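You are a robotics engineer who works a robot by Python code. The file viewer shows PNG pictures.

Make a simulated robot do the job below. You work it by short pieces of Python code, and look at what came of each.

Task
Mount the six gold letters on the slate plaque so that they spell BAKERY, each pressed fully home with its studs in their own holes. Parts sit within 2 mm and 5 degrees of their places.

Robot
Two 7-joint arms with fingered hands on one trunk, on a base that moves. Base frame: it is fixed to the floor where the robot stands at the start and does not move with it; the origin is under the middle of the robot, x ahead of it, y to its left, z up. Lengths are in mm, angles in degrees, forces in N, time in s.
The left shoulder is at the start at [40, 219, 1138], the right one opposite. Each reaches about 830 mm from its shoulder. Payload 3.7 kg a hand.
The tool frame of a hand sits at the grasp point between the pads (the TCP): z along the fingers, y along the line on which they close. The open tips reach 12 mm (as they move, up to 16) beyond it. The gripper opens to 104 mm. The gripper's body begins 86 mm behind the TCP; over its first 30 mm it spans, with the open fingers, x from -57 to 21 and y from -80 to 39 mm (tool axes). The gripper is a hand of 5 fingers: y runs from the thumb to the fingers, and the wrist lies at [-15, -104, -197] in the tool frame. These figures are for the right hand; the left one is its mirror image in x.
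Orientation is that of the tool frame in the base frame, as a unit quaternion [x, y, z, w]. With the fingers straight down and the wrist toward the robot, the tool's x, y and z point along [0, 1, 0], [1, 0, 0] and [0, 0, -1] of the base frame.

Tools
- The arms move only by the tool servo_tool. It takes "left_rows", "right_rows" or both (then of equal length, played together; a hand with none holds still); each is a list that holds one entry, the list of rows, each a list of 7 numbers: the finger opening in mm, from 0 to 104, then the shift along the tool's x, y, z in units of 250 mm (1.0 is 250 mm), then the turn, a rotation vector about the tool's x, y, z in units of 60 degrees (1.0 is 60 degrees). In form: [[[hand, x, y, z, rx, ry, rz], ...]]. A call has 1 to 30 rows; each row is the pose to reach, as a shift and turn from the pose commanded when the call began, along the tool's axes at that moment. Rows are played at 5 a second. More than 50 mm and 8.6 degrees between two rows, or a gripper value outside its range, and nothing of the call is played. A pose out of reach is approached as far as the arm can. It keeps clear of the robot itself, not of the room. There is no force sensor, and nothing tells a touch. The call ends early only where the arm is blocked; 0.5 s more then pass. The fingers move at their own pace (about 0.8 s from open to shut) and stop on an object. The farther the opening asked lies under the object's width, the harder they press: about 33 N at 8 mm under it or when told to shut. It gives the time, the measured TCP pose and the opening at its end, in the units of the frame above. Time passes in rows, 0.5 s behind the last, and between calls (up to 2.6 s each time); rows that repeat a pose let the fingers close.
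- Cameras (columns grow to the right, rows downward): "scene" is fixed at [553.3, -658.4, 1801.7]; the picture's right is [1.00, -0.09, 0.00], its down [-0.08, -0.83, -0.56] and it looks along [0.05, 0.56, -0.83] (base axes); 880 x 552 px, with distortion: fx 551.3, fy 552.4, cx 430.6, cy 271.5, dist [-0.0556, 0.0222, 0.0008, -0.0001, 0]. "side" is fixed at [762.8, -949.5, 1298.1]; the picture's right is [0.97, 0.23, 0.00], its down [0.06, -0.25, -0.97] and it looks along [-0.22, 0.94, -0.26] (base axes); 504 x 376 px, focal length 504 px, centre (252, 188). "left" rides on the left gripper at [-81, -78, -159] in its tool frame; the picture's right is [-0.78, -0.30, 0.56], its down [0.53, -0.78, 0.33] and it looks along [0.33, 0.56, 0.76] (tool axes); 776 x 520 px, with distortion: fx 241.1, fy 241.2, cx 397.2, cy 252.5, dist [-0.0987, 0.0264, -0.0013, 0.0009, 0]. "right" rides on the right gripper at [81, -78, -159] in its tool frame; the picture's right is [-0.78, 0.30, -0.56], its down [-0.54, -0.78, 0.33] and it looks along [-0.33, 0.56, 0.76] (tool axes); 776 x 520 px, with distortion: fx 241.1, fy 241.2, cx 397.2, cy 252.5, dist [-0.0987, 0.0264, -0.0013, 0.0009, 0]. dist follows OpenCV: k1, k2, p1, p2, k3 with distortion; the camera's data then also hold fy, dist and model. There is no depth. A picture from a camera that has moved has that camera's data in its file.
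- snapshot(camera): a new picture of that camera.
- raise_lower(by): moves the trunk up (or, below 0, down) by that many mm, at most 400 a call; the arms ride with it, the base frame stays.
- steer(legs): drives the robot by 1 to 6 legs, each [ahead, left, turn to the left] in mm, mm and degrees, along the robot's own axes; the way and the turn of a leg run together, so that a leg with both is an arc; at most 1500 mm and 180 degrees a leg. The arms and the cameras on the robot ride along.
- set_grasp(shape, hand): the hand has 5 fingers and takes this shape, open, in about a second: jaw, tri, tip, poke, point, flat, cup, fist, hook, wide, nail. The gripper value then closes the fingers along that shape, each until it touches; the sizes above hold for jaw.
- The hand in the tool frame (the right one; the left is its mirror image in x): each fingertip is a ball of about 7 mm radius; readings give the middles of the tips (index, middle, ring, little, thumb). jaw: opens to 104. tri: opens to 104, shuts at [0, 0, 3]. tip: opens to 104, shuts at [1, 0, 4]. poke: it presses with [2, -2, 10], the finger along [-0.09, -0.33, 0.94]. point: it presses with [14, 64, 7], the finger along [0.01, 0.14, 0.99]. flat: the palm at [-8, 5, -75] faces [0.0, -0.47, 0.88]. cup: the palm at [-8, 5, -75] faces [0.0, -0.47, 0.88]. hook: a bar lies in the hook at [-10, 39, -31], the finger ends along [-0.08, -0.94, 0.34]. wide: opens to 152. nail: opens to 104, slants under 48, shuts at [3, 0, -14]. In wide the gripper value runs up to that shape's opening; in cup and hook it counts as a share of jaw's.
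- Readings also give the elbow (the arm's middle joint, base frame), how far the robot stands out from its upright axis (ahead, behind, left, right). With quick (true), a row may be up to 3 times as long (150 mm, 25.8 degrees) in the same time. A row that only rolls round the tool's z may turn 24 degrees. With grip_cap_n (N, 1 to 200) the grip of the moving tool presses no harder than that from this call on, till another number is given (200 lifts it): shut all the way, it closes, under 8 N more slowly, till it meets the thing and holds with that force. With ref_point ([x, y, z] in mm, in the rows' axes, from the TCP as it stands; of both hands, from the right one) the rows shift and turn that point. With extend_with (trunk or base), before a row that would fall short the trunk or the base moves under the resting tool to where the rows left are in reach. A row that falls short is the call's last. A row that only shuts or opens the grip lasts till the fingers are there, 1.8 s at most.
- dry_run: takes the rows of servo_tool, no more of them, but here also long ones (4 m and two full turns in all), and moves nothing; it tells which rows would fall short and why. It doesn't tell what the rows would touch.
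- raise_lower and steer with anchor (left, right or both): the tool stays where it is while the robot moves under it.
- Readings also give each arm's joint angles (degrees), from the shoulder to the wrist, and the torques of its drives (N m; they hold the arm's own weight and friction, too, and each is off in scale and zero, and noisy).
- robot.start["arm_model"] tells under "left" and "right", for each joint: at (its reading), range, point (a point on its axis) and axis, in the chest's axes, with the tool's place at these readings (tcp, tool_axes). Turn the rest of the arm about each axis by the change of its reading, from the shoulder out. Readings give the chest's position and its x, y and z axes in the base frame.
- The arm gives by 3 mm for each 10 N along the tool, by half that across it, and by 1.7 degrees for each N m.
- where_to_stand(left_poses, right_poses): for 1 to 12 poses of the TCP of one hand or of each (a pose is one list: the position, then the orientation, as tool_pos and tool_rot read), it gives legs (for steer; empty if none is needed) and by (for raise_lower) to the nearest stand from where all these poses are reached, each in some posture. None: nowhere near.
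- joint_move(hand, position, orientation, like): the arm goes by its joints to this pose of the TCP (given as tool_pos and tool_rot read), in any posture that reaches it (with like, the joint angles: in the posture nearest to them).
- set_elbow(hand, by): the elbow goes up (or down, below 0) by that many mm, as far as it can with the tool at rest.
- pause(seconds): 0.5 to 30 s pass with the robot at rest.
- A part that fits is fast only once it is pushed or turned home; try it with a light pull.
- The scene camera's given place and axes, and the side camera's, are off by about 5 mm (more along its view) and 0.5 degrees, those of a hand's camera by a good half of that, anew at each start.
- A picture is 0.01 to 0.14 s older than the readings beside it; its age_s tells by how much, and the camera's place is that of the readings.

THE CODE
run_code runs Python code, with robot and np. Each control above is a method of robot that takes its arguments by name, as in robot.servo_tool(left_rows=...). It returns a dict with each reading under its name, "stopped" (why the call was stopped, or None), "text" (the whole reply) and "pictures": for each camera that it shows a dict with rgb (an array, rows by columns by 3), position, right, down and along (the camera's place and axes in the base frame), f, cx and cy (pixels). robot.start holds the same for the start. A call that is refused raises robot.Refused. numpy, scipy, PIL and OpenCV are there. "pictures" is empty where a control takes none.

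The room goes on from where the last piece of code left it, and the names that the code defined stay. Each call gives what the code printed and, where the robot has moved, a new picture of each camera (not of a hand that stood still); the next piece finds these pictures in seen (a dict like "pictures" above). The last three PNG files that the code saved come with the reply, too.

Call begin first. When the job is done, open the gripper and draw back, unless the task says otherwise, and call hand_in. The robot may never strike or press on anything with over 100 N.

Request:
begin()

```text
The code runs in /workdir/runs/start0.
clock: 0.0
left_tool_pos: [502.9, 88.7, 1254.5]
left_tool_rot: [0.707, 0.707, -0.001, 0.0]
left_width: 103.6
left_shape: jaw
left_fingertips: [[-5.7, 58.1, 2.7], [11.1, 59.1, 3.8], [28.2, 60.6, 0.2], [43.0, 56.8, -19.6], [-0.3, -59.0, 1.3]]
left_joint angles: [112.5, 20.6, -59.4, 81.4, 71.4, -112.1, 53.5]
left_joint torques: [12.39, -1.45, 5.23, -0.77, -0.62, 0.35, -0.01]
left_elbow: [317.5, 314.0, 1264.0]
right_tool_pos: [403.9, -227.5, 1219.8]
right_tool_rot: [0.708, 0.706, 0.0, 0.0]
right_width: 103.7
right_shape: jaw
right_fingertips: [[6.0, 58.0, 2.8], [-11.0, 59.2, 3.7], [-28.4, 59.1, 0.1], [-42.9, 56.7, -18.9], [0.1, -58.4, 2.1]]
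right_joint angles: [109.5, 49.8, -53.5, 110.5, -93.1, 115.3, -123.6]
right_joint torques: [7.51, 0.13, 5.89, -2.89, -0.42, -0.62, 0.03]
right_elbow: [241.4, -449.1, 1223.7]
trunk travel left (down, up): [-375.0, 96.0]
robot x, y, heading: [1.5, 1.6, -0.1]
stands out: [579.0, 359.0, 391.0, 529.0]
chest position: [1.0, 0.1, 1138.1]
chest axes: [[1.0, 0.0, -0.0021], [0.0, 1.0, 0.0008], [0.0021, -0.0008, 1.0]]
at 0 s; pictures: scene, right, left, side
```

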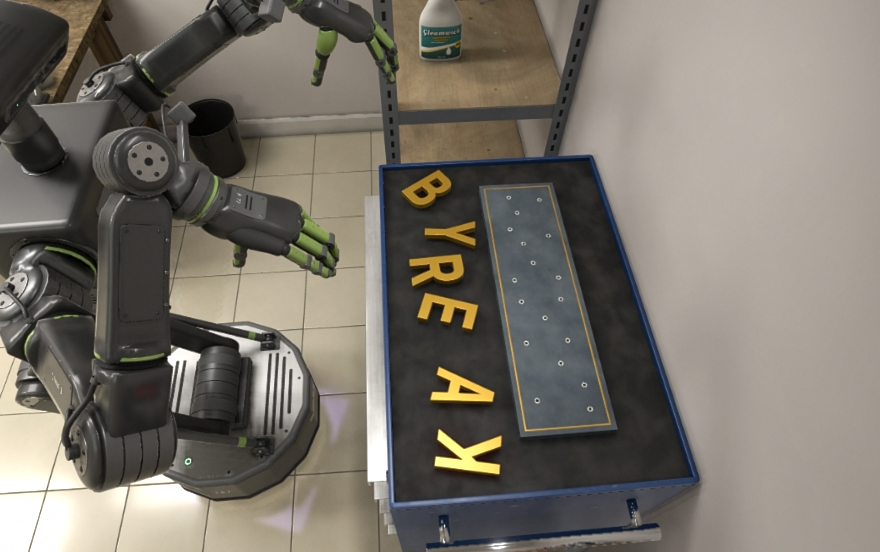

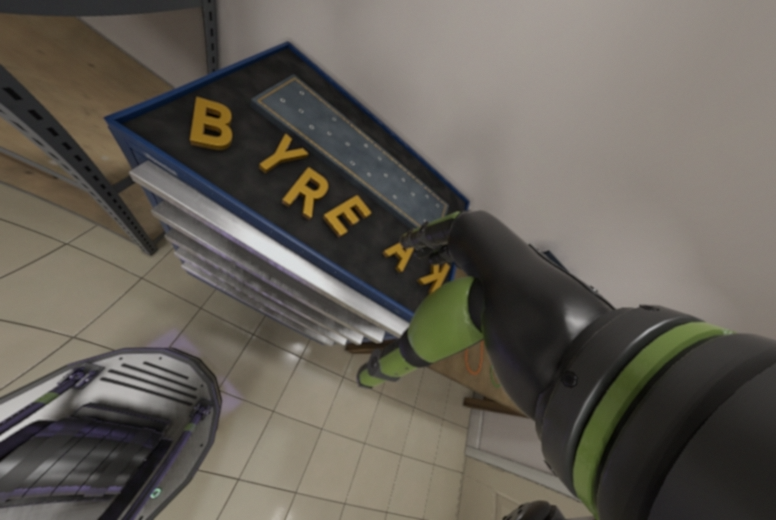

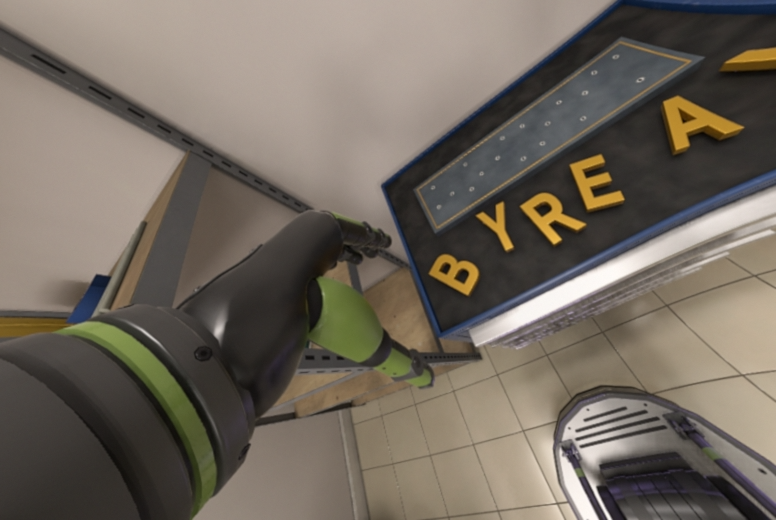

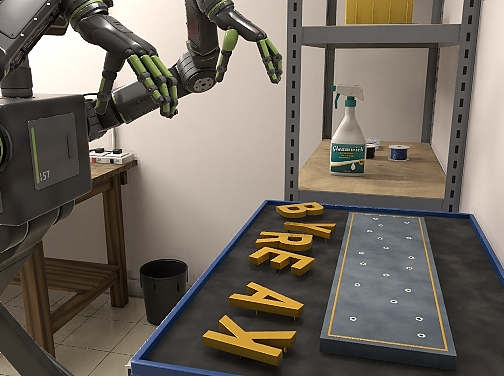

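```python
import os, json, time
print(os.getcwd(), os.listdir('.'))
s=robot.start
print(s.keys())
for k,v in s['pictures'].items():
    print(k,{a:(b if a!='rgb' else b.shape) for a,b in v.items()})
print(json.dumps(s['arm_model'],default=str))
from PIL import Image
import cv2
def crop(im,box,sc,name):
    a=Image.fromarray(im).crop(box); a=a.resize((int(a.width*sc),int(a.height*sc)),Image.LANCZOS); a.save(name)
crop(s['pictures']['scene']['rgb'],(370,140,720,510),3,'a.png')
crop(s['pictures']['side']['rgb'],(170,180,500,376),4,'b.png')
```

```text
/workdir/runs/start0 ['now.json', '.link', '.new', '.mark', '.shown', 'printed.txt', 'pics']
dict_keys(['stopped', 'text', 'clock', 'left_tool_pos', 'left_tool_rot', 'left_width', 'left_shape', 'left_fingertips', 'left_joint angles', 'left_joint torques', 'left_elbow', 'right_tool_pos', 'right_tool_rot', 'right_width', 'right_shape', 'right_fingertips', 'right_joint angles', 'right_joint torques', 'right_elbow', 'trunk travel left (down, up)', 'robot x, y, heading', 'stands out', 'chest position', 'chest axes', 'pictures', 'arm_model'])
scene {'position': array([ 553.3, -658.4, 1801.7]), 'right': array([ 0.9958, -0.0915,  0.    ]), 'down': array([-0.0759, -0.8265, -0.5578]), 'along': array([ 0.051 ,  0.5554, -0.83  ]), 'f': 551.3, 'cx': 430.6, 'cy': 271.5, 'fy': 552.4, 'dist': array([-0.0556,  0.0222,  0.0008, -0.0001,  0.    ]), 'model': 'radial', 'age_s': 0.021, 'rgb': (552, 880, 3)}
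right {'position': array([ 327.7, -147. , 1380.5]), 'right': array([ 0.2959, -0.7771,  0.5555]), 'down': array([-0.7773, -0.5338, -0.3327]), 'along': array([ 0.5551, -0.3334, -0.762 ]), 'f': 241.1, 'cx': 397.2, 'cy': 252.5, 'fy': 241.2, 'dist': array([-0.0987,  0.0264, -0.0013,  0.0009,  0.    ]), 'model': 'radial', 'age_s': 0.029, 'rgb': (520, 776, 3)}
left {'position': array([ 425.2,    9.9, 1413.1]), 'right': array([-0.2953, -0.7764, -0.5568]), 'down': array([-0.7784,  0.5335, -0.3309]), 'along': array([ 0.5539,  0.3357, -0.7618]), 'f': 241.1, 'cx': 397.2, 'cy': 252.5, 'fy': 241.2, 'dist': array([-0.0987,  0.0264, -0.0013,  0.0009,  0.    ]), 'model': 'radial', 'age_s': 0.015, 'rgb': (520, 776, 3)}
side {'position': array([ 762.8, -949.5, 1298.1]), 'right': array([0.9741, 0.226 , 0.    ]), 'down': array([ 0.0584, -0.2516, -0.9661]), 'along': array([-0.2183,  0.9411, -0.2583]), 'f': 503.9, 'cx': 252.0, 'cy': 188.0, 'age_s': 0.018, 'rgb': (376, 504, 3)}
{"left": {"at": [112.45, 20.55, -59.44, 81.39, 71.42, -112.08, 53.52], "range": [[-66.0, 170.0], [-23.0, 147.0], [-147.0, 147.0], [2.0, 144.0], [-164.0, 164.0], [-115.0, 115.0], [-172.0, 172.0]], "point": [[37.7, 151.5, 0.5], [37.7, 220.1, 0.5], [120.0, 253.5, 34.7], [313.6, 315.4, 126.1], [350.4, 255.0, 190.8], [392.7, 106.9, 316.9], [425.9, 106.8, 273.1]], "axis": [[0.0, -1.0, 0.0008], [-0.3838, 0.0007, 0.9234], [-0.8646, -0.3514, -0.3591], [0.4953, -0.4766, -0.7263], [-0.2126, 0.7441, -0.6333], [-0.6406, -0.5956, -0.4847], [-0.6038, 0.0008, 0.7971]], "slides": [false, false, false, false, false, false, false], "tcp": [497.7, 91.7, 119.9], "tool_axes": [[-0.0005, 1.0, -0.0014], [1.0, 0.0005, 0.0025], [0.0025, -0.0014, -1.0]]}, "right": {"at": [109.48, 49.78, -53.46, 110.52, -93.14, 115.26, -123.58], "range": [[-66.0, 170.0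], [-23.0, 147.0], [-147.0, 147.0], [2.0, 144.0], [-164.0, 164.0], [-115.0, 115.0], [-172.0, 172.0]], "point": [[37.7, -149.7, 0.8], [37.7, -218.2, 0.8], [95.6, -290.9, 21.5], [238.2, -450.0, 85.1], [265.5, -390.0, 154.6], [293.6, -239.9, 282.3], [326.8, -240.0, 238.5]], "axis": [[0.0, -1.0, 0.0008], [0.3354, -0.0008, -0.9421], [0.6083, -0.7634, 0.2172], [-0.6978, -0.3839, 0.6048], [0.1412, 0.754, 0.6415], [-0.663, 0.5532, -0.5043], [0.6047, -0.0014, -0.7965]], "slides": [false, false, false, false, false, false, false], "tcp": [398.7, -225.2, 85.4], "tool_axes": [[0.001, 1.0, -0.001], [1.0, -0.001, 0.0036], [0.0036, -0.001, -1.0]]}}
at 0 s; pictures: a.png, b.png
```

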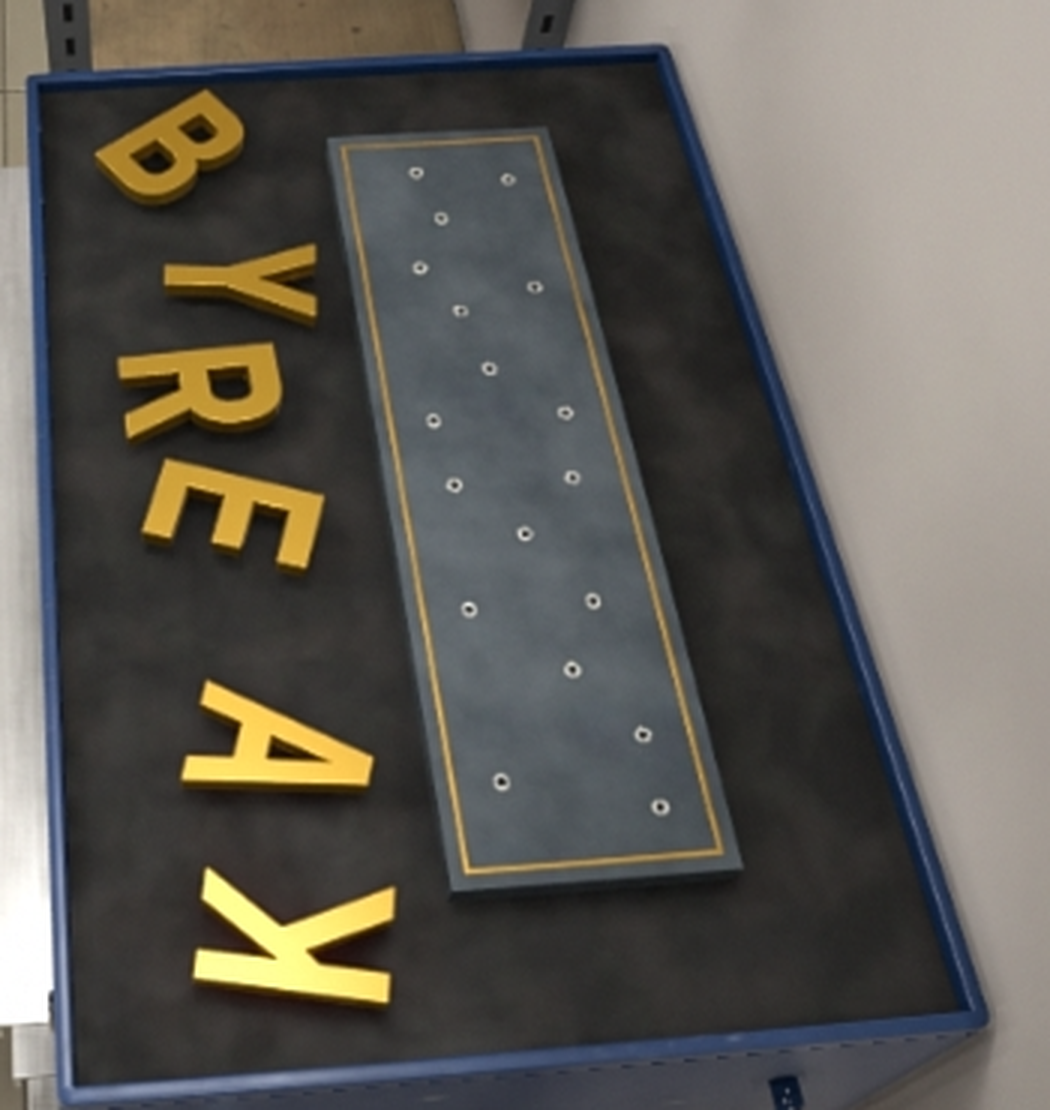

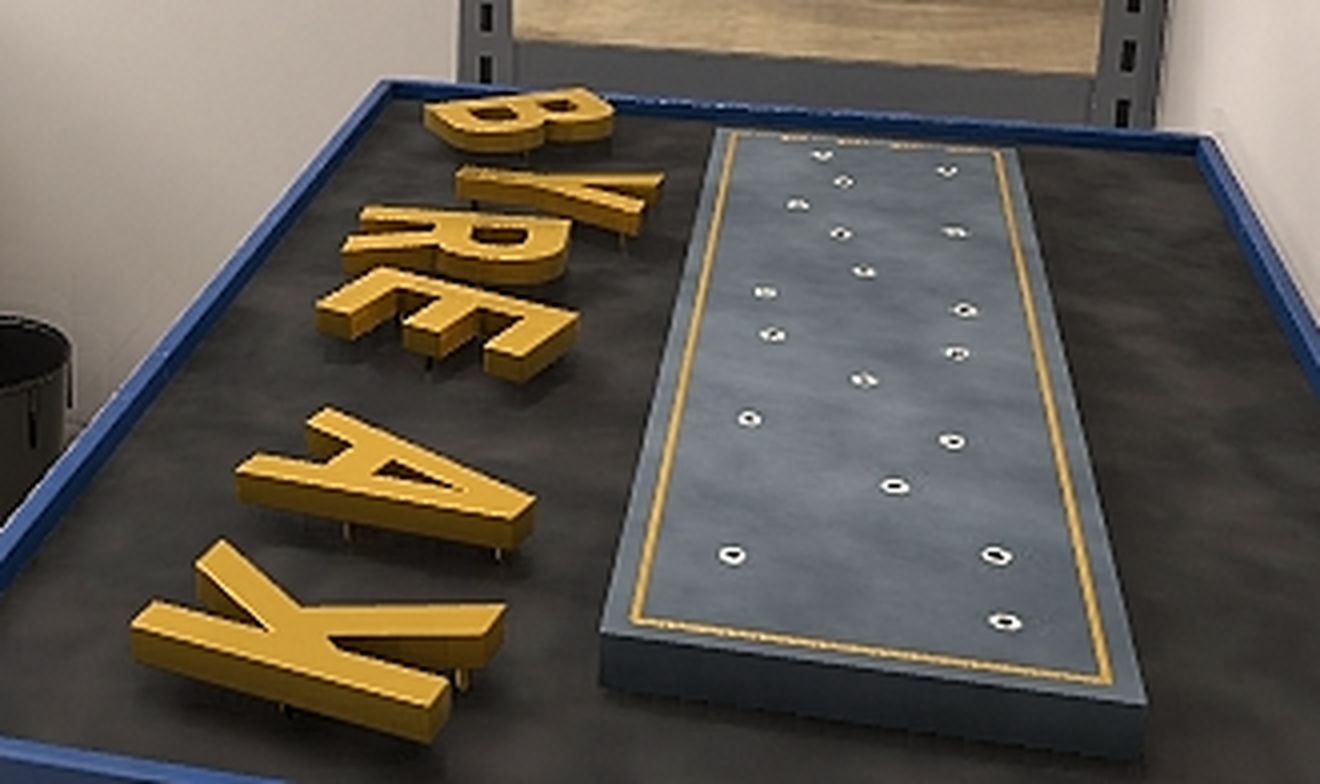

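```python
lib = r'''
import numpy as np, cv2, pickle, os
from PIL import Image, ImageDraw
from scipy.spatial.transform import Rotation as Rot
from scipy.optimize import least_squares
np.set_printoptions(precision=2,suppress=True,linewidth=160)
def camR(c):
    R=np.array([c['right'],c['down'],c['along']]).T
    u,_,vt=np.linalg.svd(R); return u@vt
def Kd(c):
    K=np.array([[c['f'],0,c['cx']],[0,c.get('fy',c['f']),c['cy']],[0,0,1.]])
    return K,np.array(c.get('dist',np.zeros(5)),float)
def projc(c,Pc):
    K,d=Kd(c); x=Pc[...,0]/Pc[...,2]; y=Pc[...,1]/Pc[...,2]
    r2=x*x+y*y; k=1+d[0]*r2+d[1]*r2*r2+d[4]*r2**3
    xd=x*k+2*d[2]*x*y+d[3]*(r2+2*x*x); yd=y*k+d[2]*(r2+2*y*y)+2*d[3]*x*y
    return np.stack([K[0,0]*xd+K[0,2],K[1,1]*yd+K[1,2]],-1)
def proj(c,P):
    return projc(c,(np.asarray(P,float)-c['position'])@camR(c))
def rayc(c,uv):
    K,d=Kd(c); uv=np.asarray(uv,float).reshape(-1,1,2)
    n=cv2.undistortPointsIter(uv,K,d,None,None,(3,100,1e-10)).reshape(-1,2)
    v=np.c_[n,np.ones(len(n))]; return v/np.linalg.norm(v,axis=1)[:,None]
def ray(c,uv): return rayc(c,uv)@camR(c).T
def onz(c,uv,z):
    r=ray(c,uv); t=(z-c['position'][2])/r[:,2]; return c['position']+r*t[:,None]
def tri(cs,uvs):
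    A=np.zeros((3,3));b=np.zeros(3)
    for c,uv in zip(cs,uvs):
        r=ray(c,uv)[0]; M=np.eye(3)-np.outer(r,r); A+=M; b+=M@c['position']
    return np.linalg.solve(A,b)
def crop(im,box,sc,name):
    a=Image.fromarray(im).crop(box); a=a.resize((int(a.width*sc),int(a.height*sc)),Image.BICUBIC); a.save(name); return a
def ortho(c,x0,x1,y0,y1,z,res=0.5):
    # top view: up = +x, left = +y
    xs=np.arange(x1,x0,-res); ys=np.arange(y1,y0,-res)
    X,Y=np.meshgrid(xs,ys,indexing='ij'); P=np.stack([X,Y,np.full_like(X,z)],-1)
    uv=proj(c,P).astype(np.float32)
    return cv2.remap(c['rgb'],uv[...,0],uv[...,1],cv2.INTER_CUBIC)
'''
open('lib.py','w').write(lib); exec(lib)
P=robot.start['pictures']
hs=np.array([(416,173),(508,179),(441,218),(420,268),(535,287),(461,311),(489,369),(565,412),(433,421),(572,477),(454,485),(525,533),(593,601),(469,609),(572,670),(643,734),(501,781),(660,806)])/3+[370,140]-0.5+1/6
hd=np.array([(822,155),(947,171),(843,181),(798,204),(955,232),(840,233),(863,270),(964,310),(765,292),(957,353),(772,334),(864,380),(951,441),(749,418),(894,486),(996,555),(732,554),(1005,621)])/4+[170,180]-0.5+1/8
H0=np.array([tri([P['scene'],P['side']],[a,b]) for a,b in zip(hs,hd)])
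print(H0)
for n,a,b in [('K',(193,978),(131,626)),('K',(389,1003),(431,708)),('K',(396,887),(506,604)),('A',(183,783),(236,470)),('E',(305,568),(520,356))]:
    print(n,tri([P['scene'],P['side']],[np.array(a)/3+[370,140]-1/3,np.array(b)/4+[170,180]-3/8]))
z=H0[:,2].mean()
Image.fromarray(ortho(P['scene'],480,950,-480,320,z+6,0.6)).save('a.png')
```

```text
[[ 781.69   64.68  969.02]
 [ 842.61   54.43  968.4 ]
 [ 791.45   24.33  969.31]
 [ 770.2   -15.94  969.76]
 [ 840.76  -37.72  969.5 ]
 [ 789.54  -52.79  970.3 ]
 [ 798.55  -98.37  970.62]
 [ 838.44 -133.52  970.09]
 [ 757.59 -132.37  970.17]
 [ 832.68 -178.74  969.83]
 [ 761.61 -178.05  970.76]
 [ 796.73 -213.34  970.18]
 [ 825.79 -260.2   970.65]
 [ 755.09 -258.47  971.1 ]
 [ 804.65 -300.47  971.01]
 [ 834.56 -340.87  971.01]
 [ 753.04 -359.1   971.05]
 [ 833.85 -380.97  971.03]]
K [ 581.29 -444.73  972.63]
K [ 675.57 -465.94  972.64]
K [ 688.13 -410.14  974.16]
A [ 585.71 -345.25  974.26]
E [ 666.64 -224.72  972.1 ]
at 0 s; pictures: a.png
```

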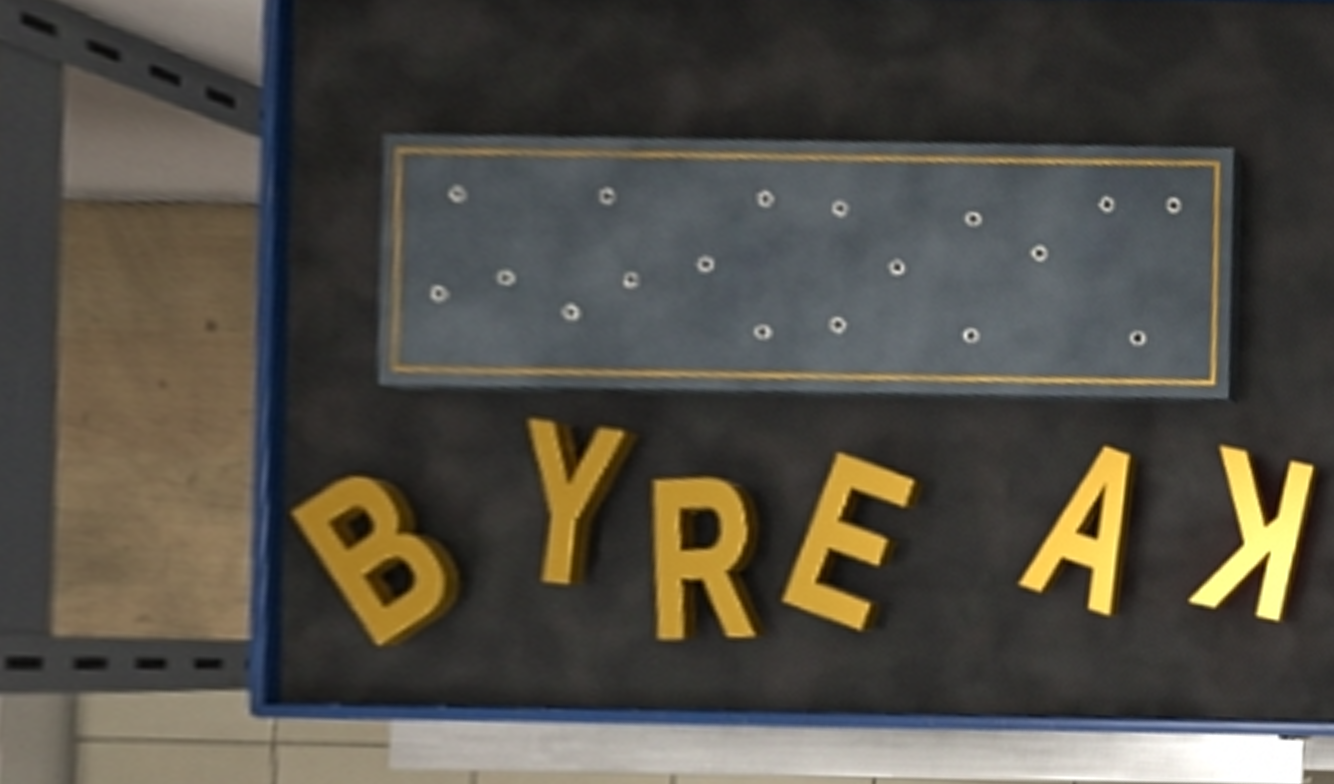

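```python
print(onz(P['scene'],[(320,400),(318,420)],100),onz(P['scene'],[(320,400),(305,390)],200),onz(P['scene'],[(305,390)],280))
print('handle',onz(P['scene'],[(367,480),(365,198)],900),onz(P['scene'],[(392,503),(379,166),(698,480),(593,156)],965))
q=[0.7071,0.7071,0,0]
for hand in ['left','right']:
  for poses in ([[800,45,985]+q,[620,110,965]+q],[[800,-360,985]+q,[620,-440,965]+q],[[800,45,985]+q,[800,-360,985]+q,[620,-440,965]+q,[620,110,965]+q]):
    try:
        r=robot.where_to_stand(**{hand+'_poses':poses}); print(hand,r['text'])
    except Exception as e: print(e)
crop(P['scene']['rgb'],(0,200,450,552),2.5,'a.png')
```

```text
[[256.62  16.33 100.  ]
 [251.34 -49.63 100.  ]] [[274.05 -23.32 200.  ]
 [227.43  12.94 200.  ]] [[243.71 -20.59 280.  ]]
handle [[ 472.32 -440.5   900.  ]
 [ 484.59  148.94  900.  ]] [[ 512.95 -491.51  965.  ]
 [ 521.02  177.36  965.  ]
 [ 964.92 -503.84  965.  ]
 [ 979.09  166.59  965.  ]]
left legs: [[225.0, 0.0, 0.0]]
by: 0.0
left legs: [[225.0, -375.0, 0.0]]
by: 0.0
left legs: [[225.0, -375.0, 0.0]]
by: 0.0
right legs: [[225.0, 75.0, 0.0]]
by: 0.0
right legs: [[225.0, 0.0, 0.0]]
by: 0.0
right legs: [[225.0, 75.0, 0.0]]
by: 0.0
at 0 s; pictures: scene, side, a.png
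```

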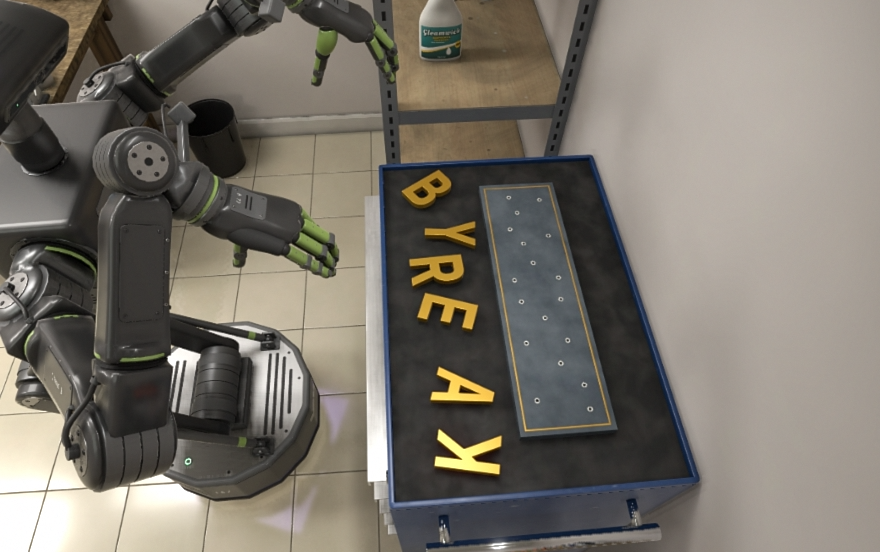

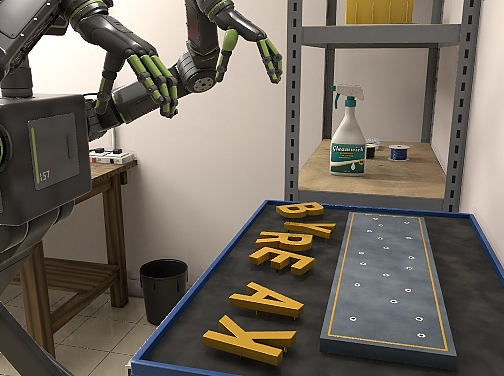

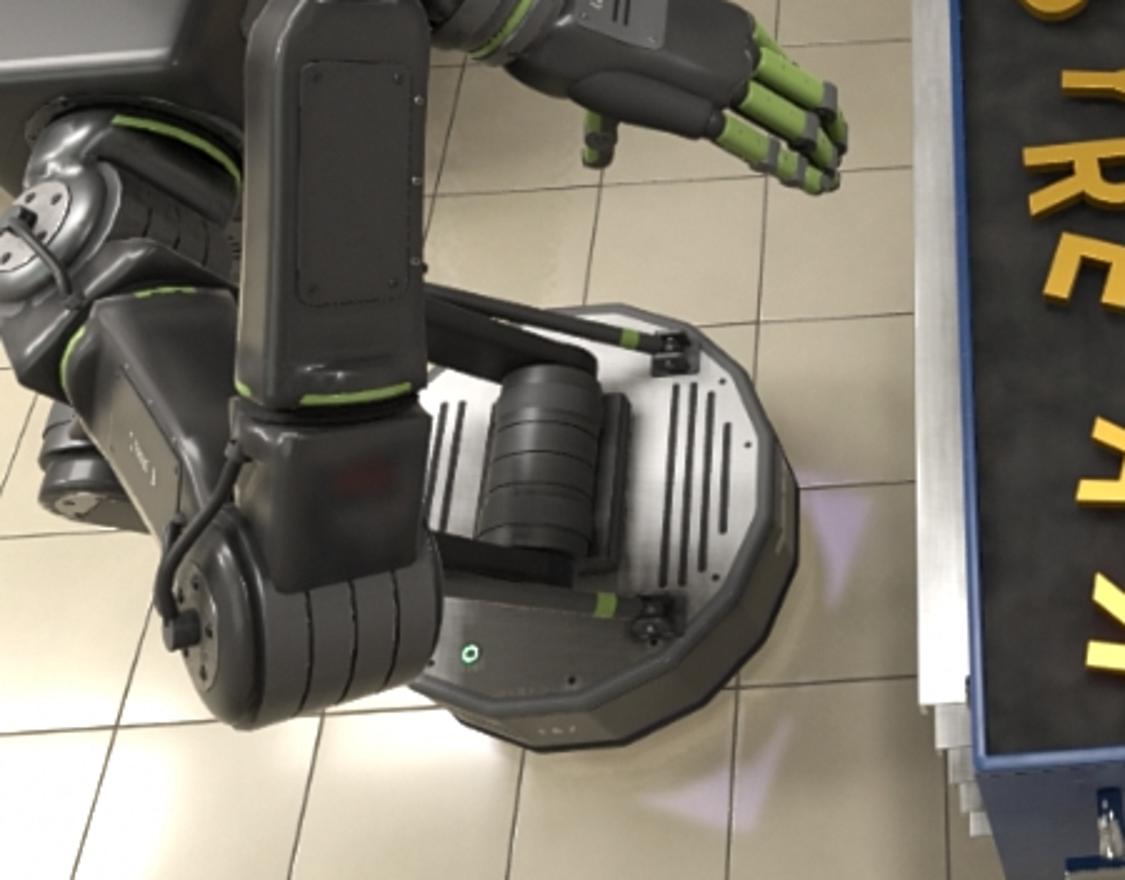

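```python
for a,b in [((392,117),(293,196)),((558,112),(452,203))]:
    print(tri([P['scene'],P['side']],[a,b]))
LOG=[]
def show(r,keys=('tool_pos','tool_rot','width','joint angles','elbow')):
    for h in ('left','right'):
        print(h,{k:r[h+'_'+k] for k in keys})
    print('stopped',r['stopped'],'base',r['robot x, y, heading'],'chest',r['chest position'],'clock',r['clock'])
r=robot.steer(legs=[[0,-170,0],[160,0,0]])
print(r['text'])
```

```text
[562.25 395.66 910.96]
[968.54 363.91 925.01]
clock: 3.3
left_tool_pos: [663.6, -80.4, 1254.9]
left_tool_rot: [0.706, 0.708, -0.001, -0.002]
left_width: 103.6
left_shape: jaw
left_fingertips: [[-5.7, 58.1, 2.7], [11.1, 59.1, 3.8], [28.2, 60.6, 0.2], [43.0, 56.8, -19.6], [-0.3, -59.0, 1.3]]
left_joint angles: [112.5, 20.5, -59.4, 81.4, 71.5, -112.2, 53.5]
left_joint torques: [13.37, -0.85, 5.28, -0.8, -0.52, 0.23, 0.04]
left_elbow: [477.2, 146.7, 1263.9]
right_tool_pos: [566.0, -395.9, 1219.9]
right_tool_rot: [0.706, 0.708, 0.0, -0.002]
right_width: 103.7
right_shape: jaw
right_fingertips: [[6.0, 58.0, 2.8], [-11.0, 59.2, 3.7], [-28.4, 59.1, 0.1], [-42.9, 56.7, -18.9], [0.1, -58.4, 2.1]]
right_joint angles: [109.5, 49.8, -53.4, 110.5, -93.1, 115.3, -123.6]
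right_joint torques: [7.97, 0.07, 6.04, -2.6, -0.36, -0.52, 0.14]
right_elbow: [402.8, -621.9, 1219.9]
trunk travel left (down, up): [-375.0, 96.0]
robot x, y, heading: [161.3, -170.3, 0.0]
stands out: [579.0, 359.0, 391.0, 529.0]
chest position: [163.3, -170.3, 1137.3]
chest axes: [[1.0, 0.0029, -0.0027], [-0.0029, 1.0, 0.0008], [0.0027, -0.0008, 1.0]]
at 3 s; pictures: scene, right, left, side
```

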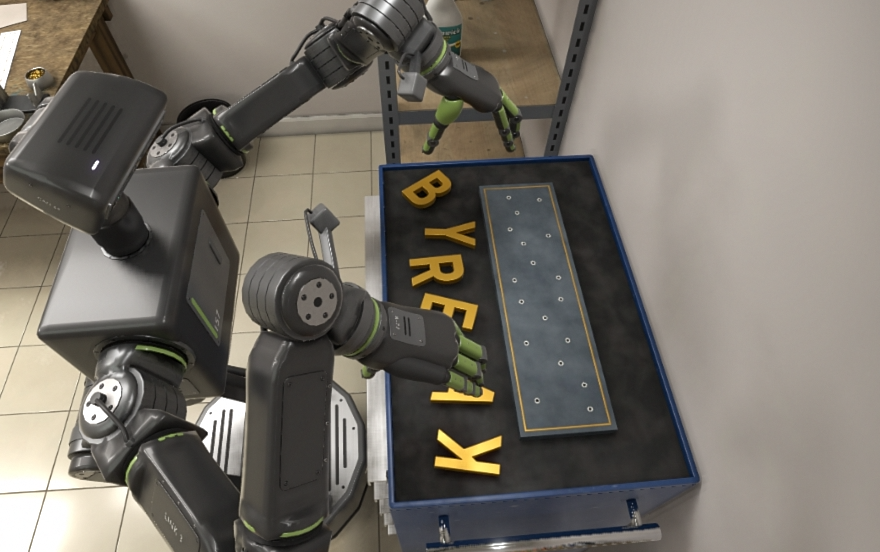

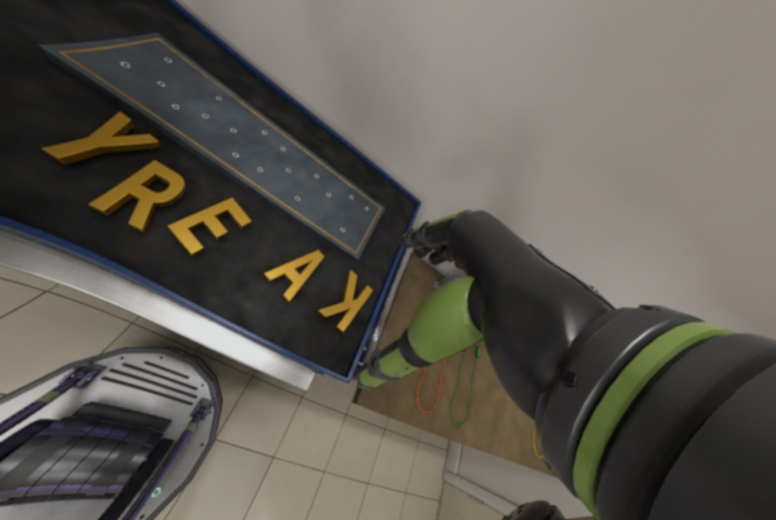

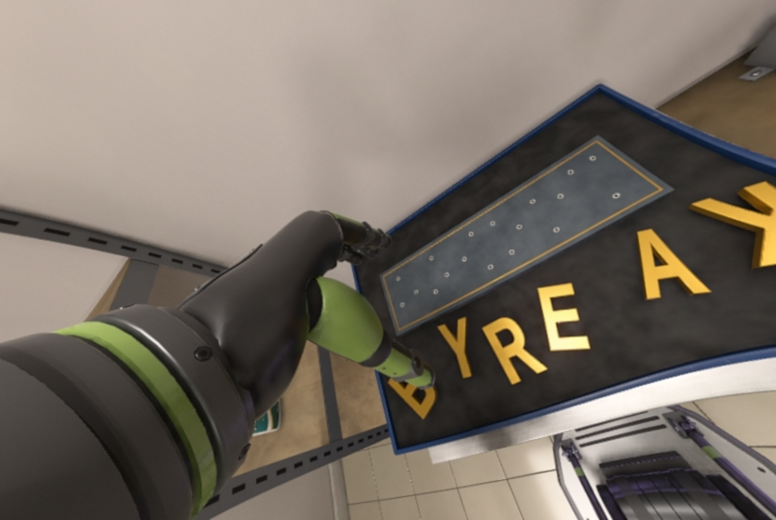

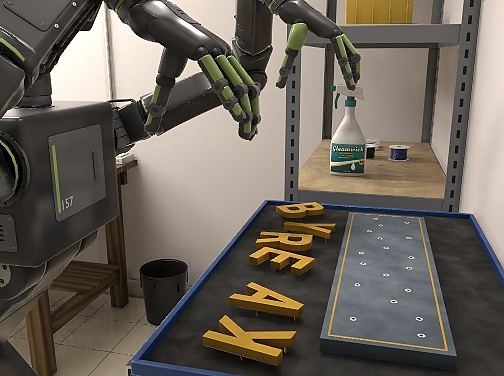

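```python
lib2 = r'''
ST={}
def upd(r):
    if 'left_tool_pos' in r: ST['r']=r
    return r
def pose(h,r=None):
    r=r or ST['r']; return np.array(r[h+'_tool_pos'],float),Rot.from_quat(r[h+'_tool_rot']).as_matrix()
RD=np.array([[0,1,0],[1,0,0],[0,0,-1.]]).T
def Rz(a): return Rot.from_euler('z',a,degrees=True).as_matrix()
def Ry(a): return Rot.from_euler('y',a,degrees=True).as_matrix()
def Rx(a): return Rot.from_euler('x',a,degrees=True).as_matrix()
WID={'left':104,'right':104}
def mkrows(h,p,R,w=None,step=35,astep=7,n=None):
    p0,R0=pose(h); d=R0.T@(np.asarray(p,float)-p0); rv=Rot.from_matrix(R0.T@R).as_rotvec(degrees=True)
    if n is None: n=int(max(1,np.ceil(np.linalg.norm(d)/step),np.ceil(np.linalg.norm(rv)/astep)))
    w=WID[h] if w is None else w
    return [[float(w)]+list(map(float,d*k/n/250))+list(map(float,rv*k/n/60)) for k in range(1,n+1)]
def move(h,p,R,w=None,step=35,astep=7,**kw):
    rows=mkrows(h,p,R,w,step,astep)
    if w is not None: WID[h]=w
    if len(rows)>30:
        r=upd(robot.servo_tool(**{h+'_rows':[rows[:len(rows)//2]]},**kw))
        if r['stopped']: print('STOPPED',r['stopped']); return r
        return move(h,p,R,w,step,astep,**kw)
    r=upd(robot.servo_tool(**{h+'_rows':[rows]},**kw))
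    if r['stopped']: print('STOPPED',r['stopped'])
    p1,R1=pose(h); e=np.linalg.norm(p1-p); ea=np.degrees(Rot.from_matrix(R1.T@R).magnitude())
    if e>4 or ea>2: print('OFF',h,e,ea,r['text'][-300:])
    return r
def rel(h,dp=(0,0,0),dR=np.eye(3),about=None,w=None,step=20,astep=5,rep=0,**kw):
    # shift in base axes; turn dR (base axes) about the point 'about'
    p0,R0=pose(h); p=p0+np.array(dp,float)
    if about is not None: p=p+(dR-np.eye(3))@(p0-np.array(about))
    rows=mkrows(h,p,dR@R0,w,step,astep); rows+=[rows[-1]]*rep
    if w is not None: WID[h]=w
    r=upd(robot.servo_tool(**{h+'_rows':[rows]},**kw))
    if r['stopped']: print('STOPPED',r['stopped'])
    return r
def dry(h,p,R):
    return robot.dry_run(**{h+'_rows':[mkrows(h,p,R,step=60,astep=12)]})['text']
def snap(cam):
    r=robot.snapshot(camera=cam); c=dict(r['pictures'][cam]); c['name']=cam
    c['st']={k:v for k,v in ST['r'].items() if k not in('pictures','text')}
    return c
def st(h):
    r=ST['r']; p,R=pose(h)
    print(h,'p',p,'rv',Rot.from_matrix(R@RD.T).as_rotvec(degrees=True),'w',r[h+'_width'],'q',r[h+'_joint angles'],'elb',r[h+'_elbow'])
'''
open('lib2.py','w').write(lib2); exec(lib2)
upd(r)
V=[]
for k in ('scene','side'):
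    c=dict(P[k]); c['name']=k; V.append(c)
print(dry('left',[760,-60,1060],RD))
print(dry('right',[600,-450,1100],RD))
rr=robot.snapshot(camera='left'); print(rr.keys(), rr['text'])
```

```text
every row is in reach
left fingertips at the last pose, as now bent (base frame): [[817.0, -64.0, 1058.0], [818.0, -47.0, 1057.0], [819.0, -30.0, 1061.0], [816.0, -15.0, 1080.0], [700.0, -58.0, 1059.0]]
every row is in reach
right fingertips at the last pose, as now bent (base frame): [[656.0, -444.0, 1099.0], [657.0, -461.0, 1098.0], [657.0, -478.0, 1102.0], [655.0, -493.0, 1121.0], [539.0, -450.0, 1099.0]]
dict_keys(['stopped', 'text', 'taken', 'pictures']) taken
at 3 s; pictures: scene, side
```

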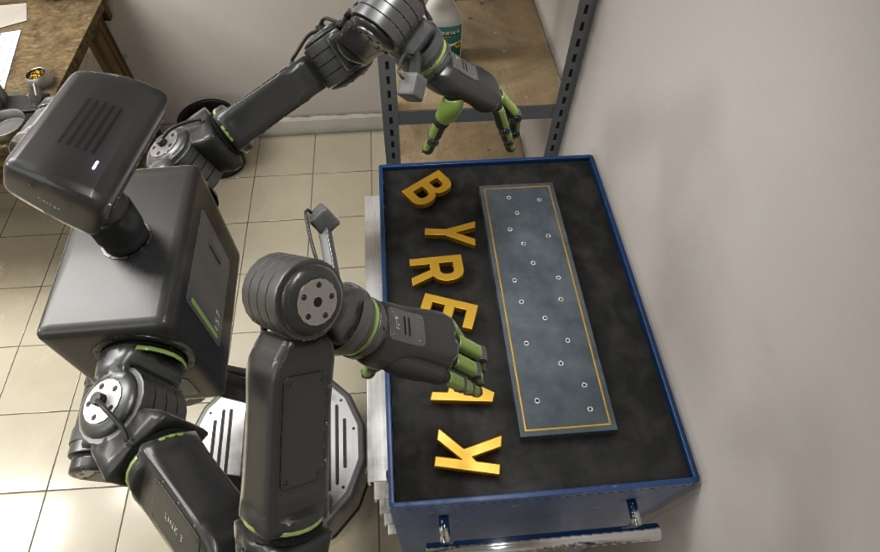

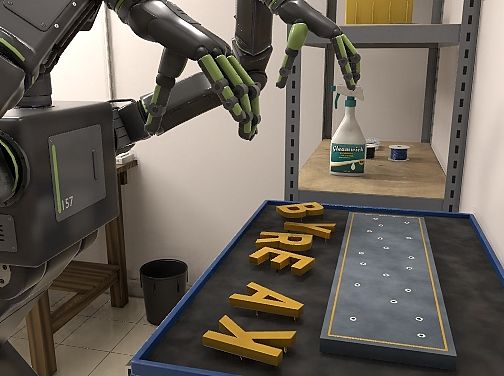

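```python
V.append(snap('left')); V.append(snap('right'))
r=move('right',[560,-520,1130],RD); st('right')
V.append(snap('right'))
r=move('left',[760,-60,1050],RD); st('left')
V.append(snap('left'))
crop(V[-1]['rgb'],(300,60,776,460),2.6,'a.png')
```

```text
right p [ 559.7 -521.9 1132.8] rv [0.16 0.16 0.16] w 103.8 q [101.4, 78.9, -60.3, 117.8, -92.2, 96.2, -142.4] elb [277.7, -696.7, 1158.5]
left p [ 758.2  -60.1 1051.6] rv [0.08 0.08 0.16] w 103.9 q [93.8, 28.3, -75.0, 85.8, 61.4, -86.1, 54.7] elb [486.3, 182.5, 1164.6]
at 8 s; pictures: scene, right, left, side, a.png
```

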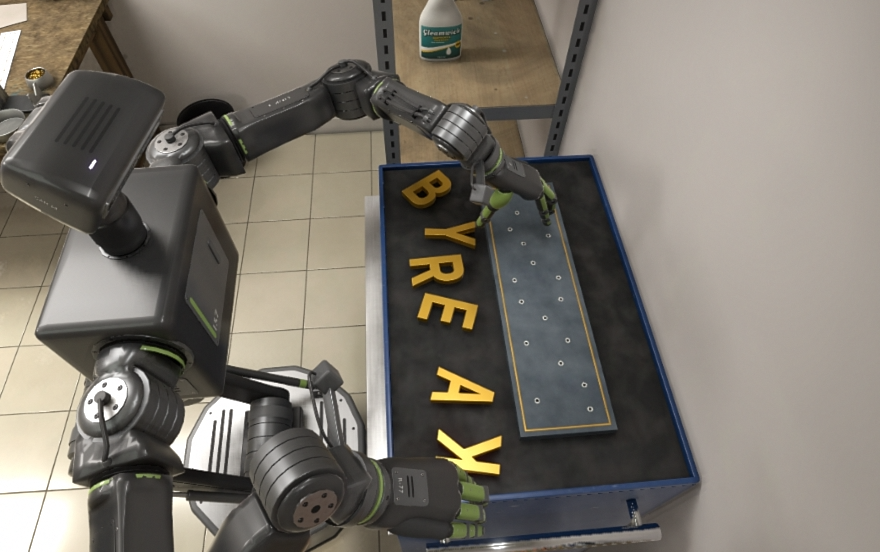

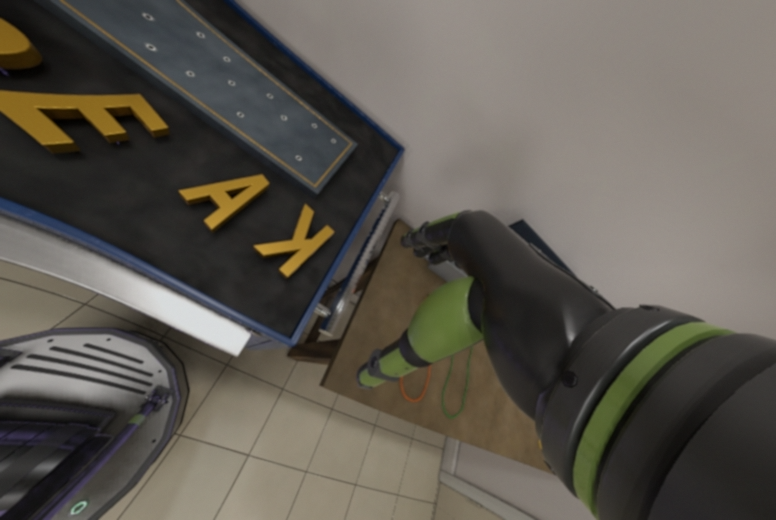

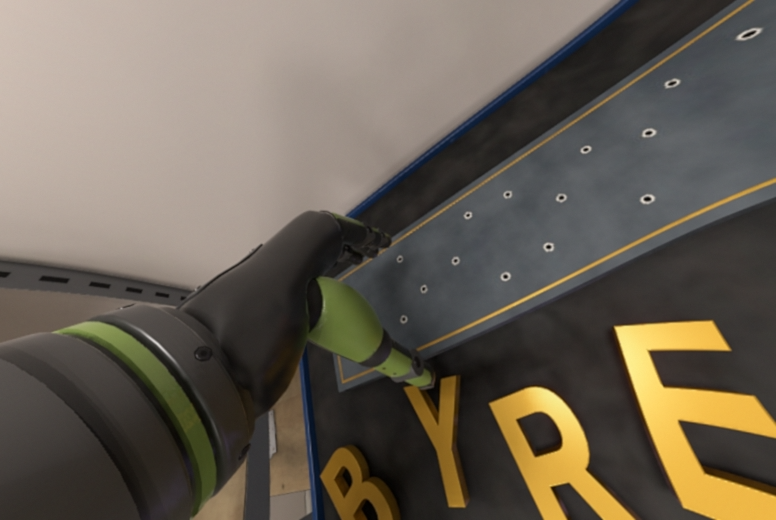

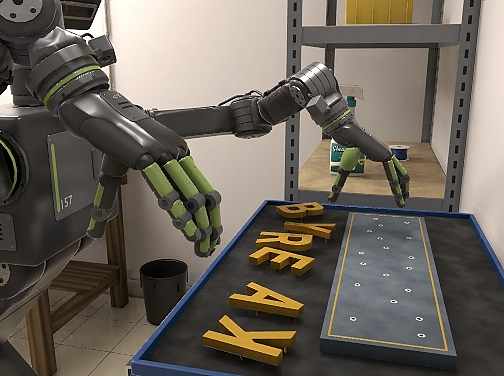

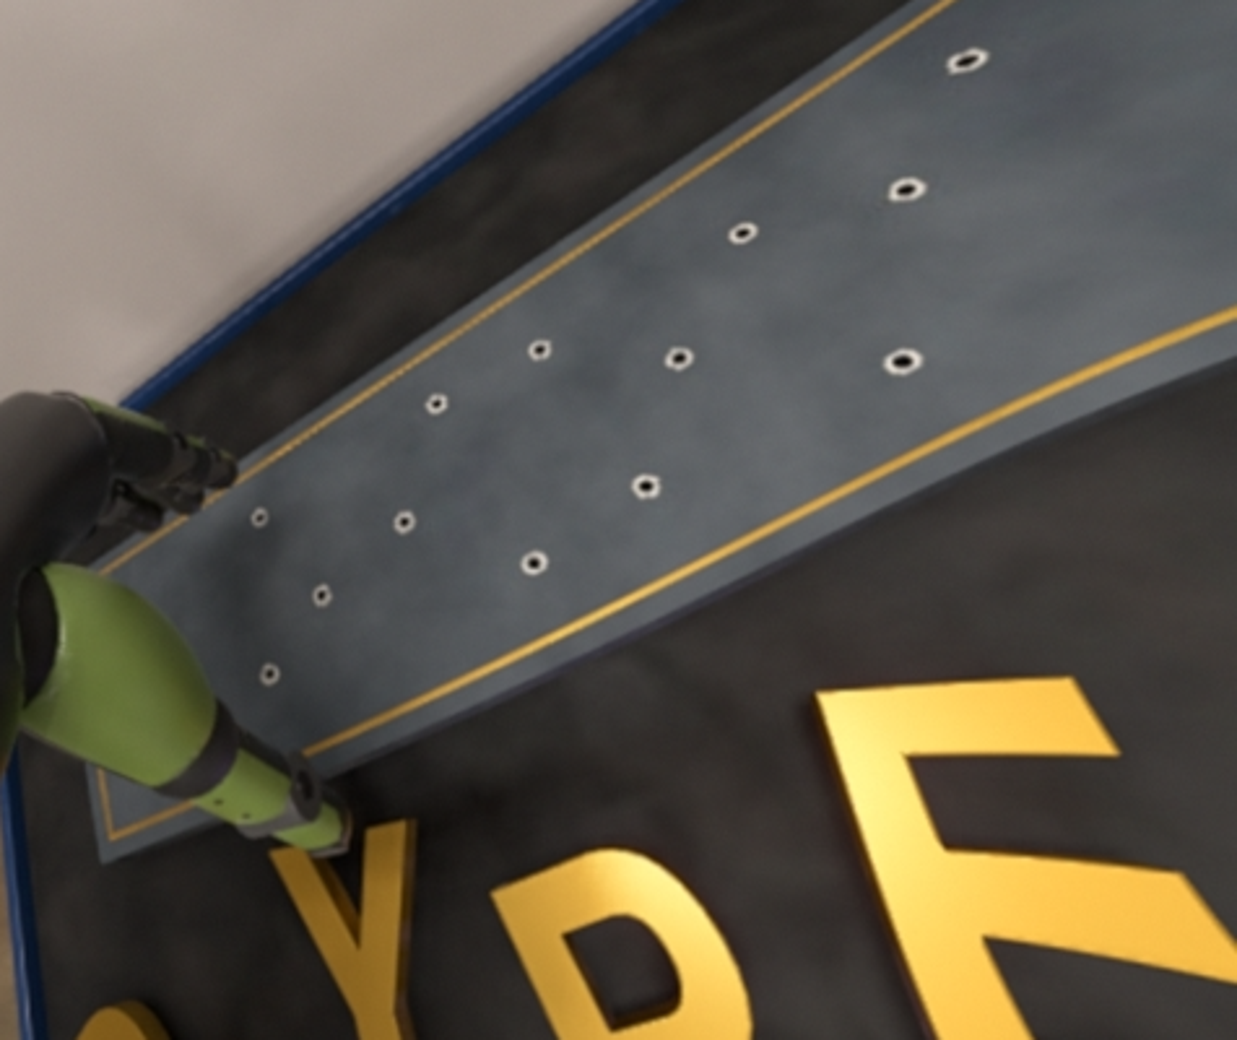

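```python
posesL=[([800,60,1030],RD),([740,140,1040],Rz(15)@RD),([680,140,1030],RD),([680,40,1030],Rz(-20)@RD),([690,-50,1030],Ry(12)@RD),([700,-130,1030],Rx(-15)@RD),([700,-230,1040],Rz(-20)@Rx(-10)@RD),([780,-200,1030],Rz(-25)@RD),([800,-120,1030],Ry(-20)@RD),([760,-20,1100],Rz(-35)@Rx(-20)@RD),([760,0,1060],Rx(15)@Ry(-15)@RD)]
for p,R in posesL:
    t=dry('left',p,R)
    if not t.startswith('every'): print(p,t[:300]); continue
    move('left',p,R); upd(robot.pause(seconds=0.5)); st('left'); V.append(snap('left'))
def sheet(cs,name,cols=3,sc=0.6):
    ims=[cv2.resize(c['rgb'],(int(776*sc),int(520*sc)),interpolation=cv2.INTER_AREA) for c in cs]
    while len(ims)%cols: ims.append(ims[0]*0)
    Image.fromarray(np.vstack([np.hstack(ims[i:i+cols]) for i in range(0,len(ims),cols)])).save(name)
sheet(V[6:],'a.png')
```

```text
left p [ 798.9   62.7 1029.3] rv [0.08 0.08 0.16] w 103.9 q [89.4, 38.9, -71.9, 77.6, 63.3, -77.5, 37.1] elb [457.2, 233.5, 1142.8]
left p [ 739.2  138.4 1040.8] rv [-0.16  0.   14.79] w 103.9 q [89.5, 52.4, -71.1, 92.2, 61.1, -85.4, 50.9] elb [410.9, 291.2, 1147.6]
left p [ 682.1  139.4 1031.2] rv [ 0.16 -0.32  0.24] w 103.9 q [85.6, 63.7, -68.0, 105.8, 68.6, -79.5, 40.5] elb [355.3, 325.4, 1138.2]
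left p [ 679.4   42.6 1028.8] rv [ -0.24   0.41 -20.36] w 103.9 q [87.6, 54.9, -69.8, 106.0, 75.6, -75.8, 30.3] elb [397.0, 298.7, 1133.6]
left p [ 689.7  -51.4 1031.2] rv [ 0.   12.02  0.  ] w 103.9 q [93.1, 32.0, -74.1, 93.3, 71.6, -94.5, 57.8] elb [480.1, 201.9, 1156.0]
left p [ 701.2 -130.1 1030. ] rv [-15.11   0.16   0.16] w 103.9 q [87.9, 30.4, -72.1, 101.1, 61.2, -81.0, 73.5] elb [481.9, 195.8, 1131.8]
left p [ 699.8 -229.8 1037.8] rv [-10.03   1.06 -20.14] w 103.9 q [90.4, 15.4, -73.4, 88.0, 65.6, -76.1, 54.9] elb [511.8, 114.4, 1146.5]
left p [ 779.9 -201.1 1030.6] rv [  0.24   0.41 -24.91] w 103.9 q [92.6, 9.4, -76.0, 65.8, 67.5, -72.7, 31.6] elb [514.0, 83.3, 1158.4]
left p [ 799.  -119.5 1030.8] rv [ -0.16 -20.04   0.  ] w 103.9 q [89.9, 22.9, -82.0, 90.1, 37.0, -75.5, 70.4] elb [499.5, 154.1, 1141.0]
left p [ 761.9  -20.4 1099.5] rv [-19.1    6.2  -34.65] w 103.9 q [91.9, 33.1, -62.6, 62.2, 98.6, -80.0, 1.3] elb [476.1, 205.8, 1160.1]
left p [ 761.2   -0.1 1059.7] rv [ 14.66 -14.83  -1.87] w 103.9 q [98.1, 36.9, -84.5, 100.0, 46.8, -83.7, 55.4] elb [462.4, 224.3, 1173.4]
at 28 s; pictures: scene, left, side, a.png
```

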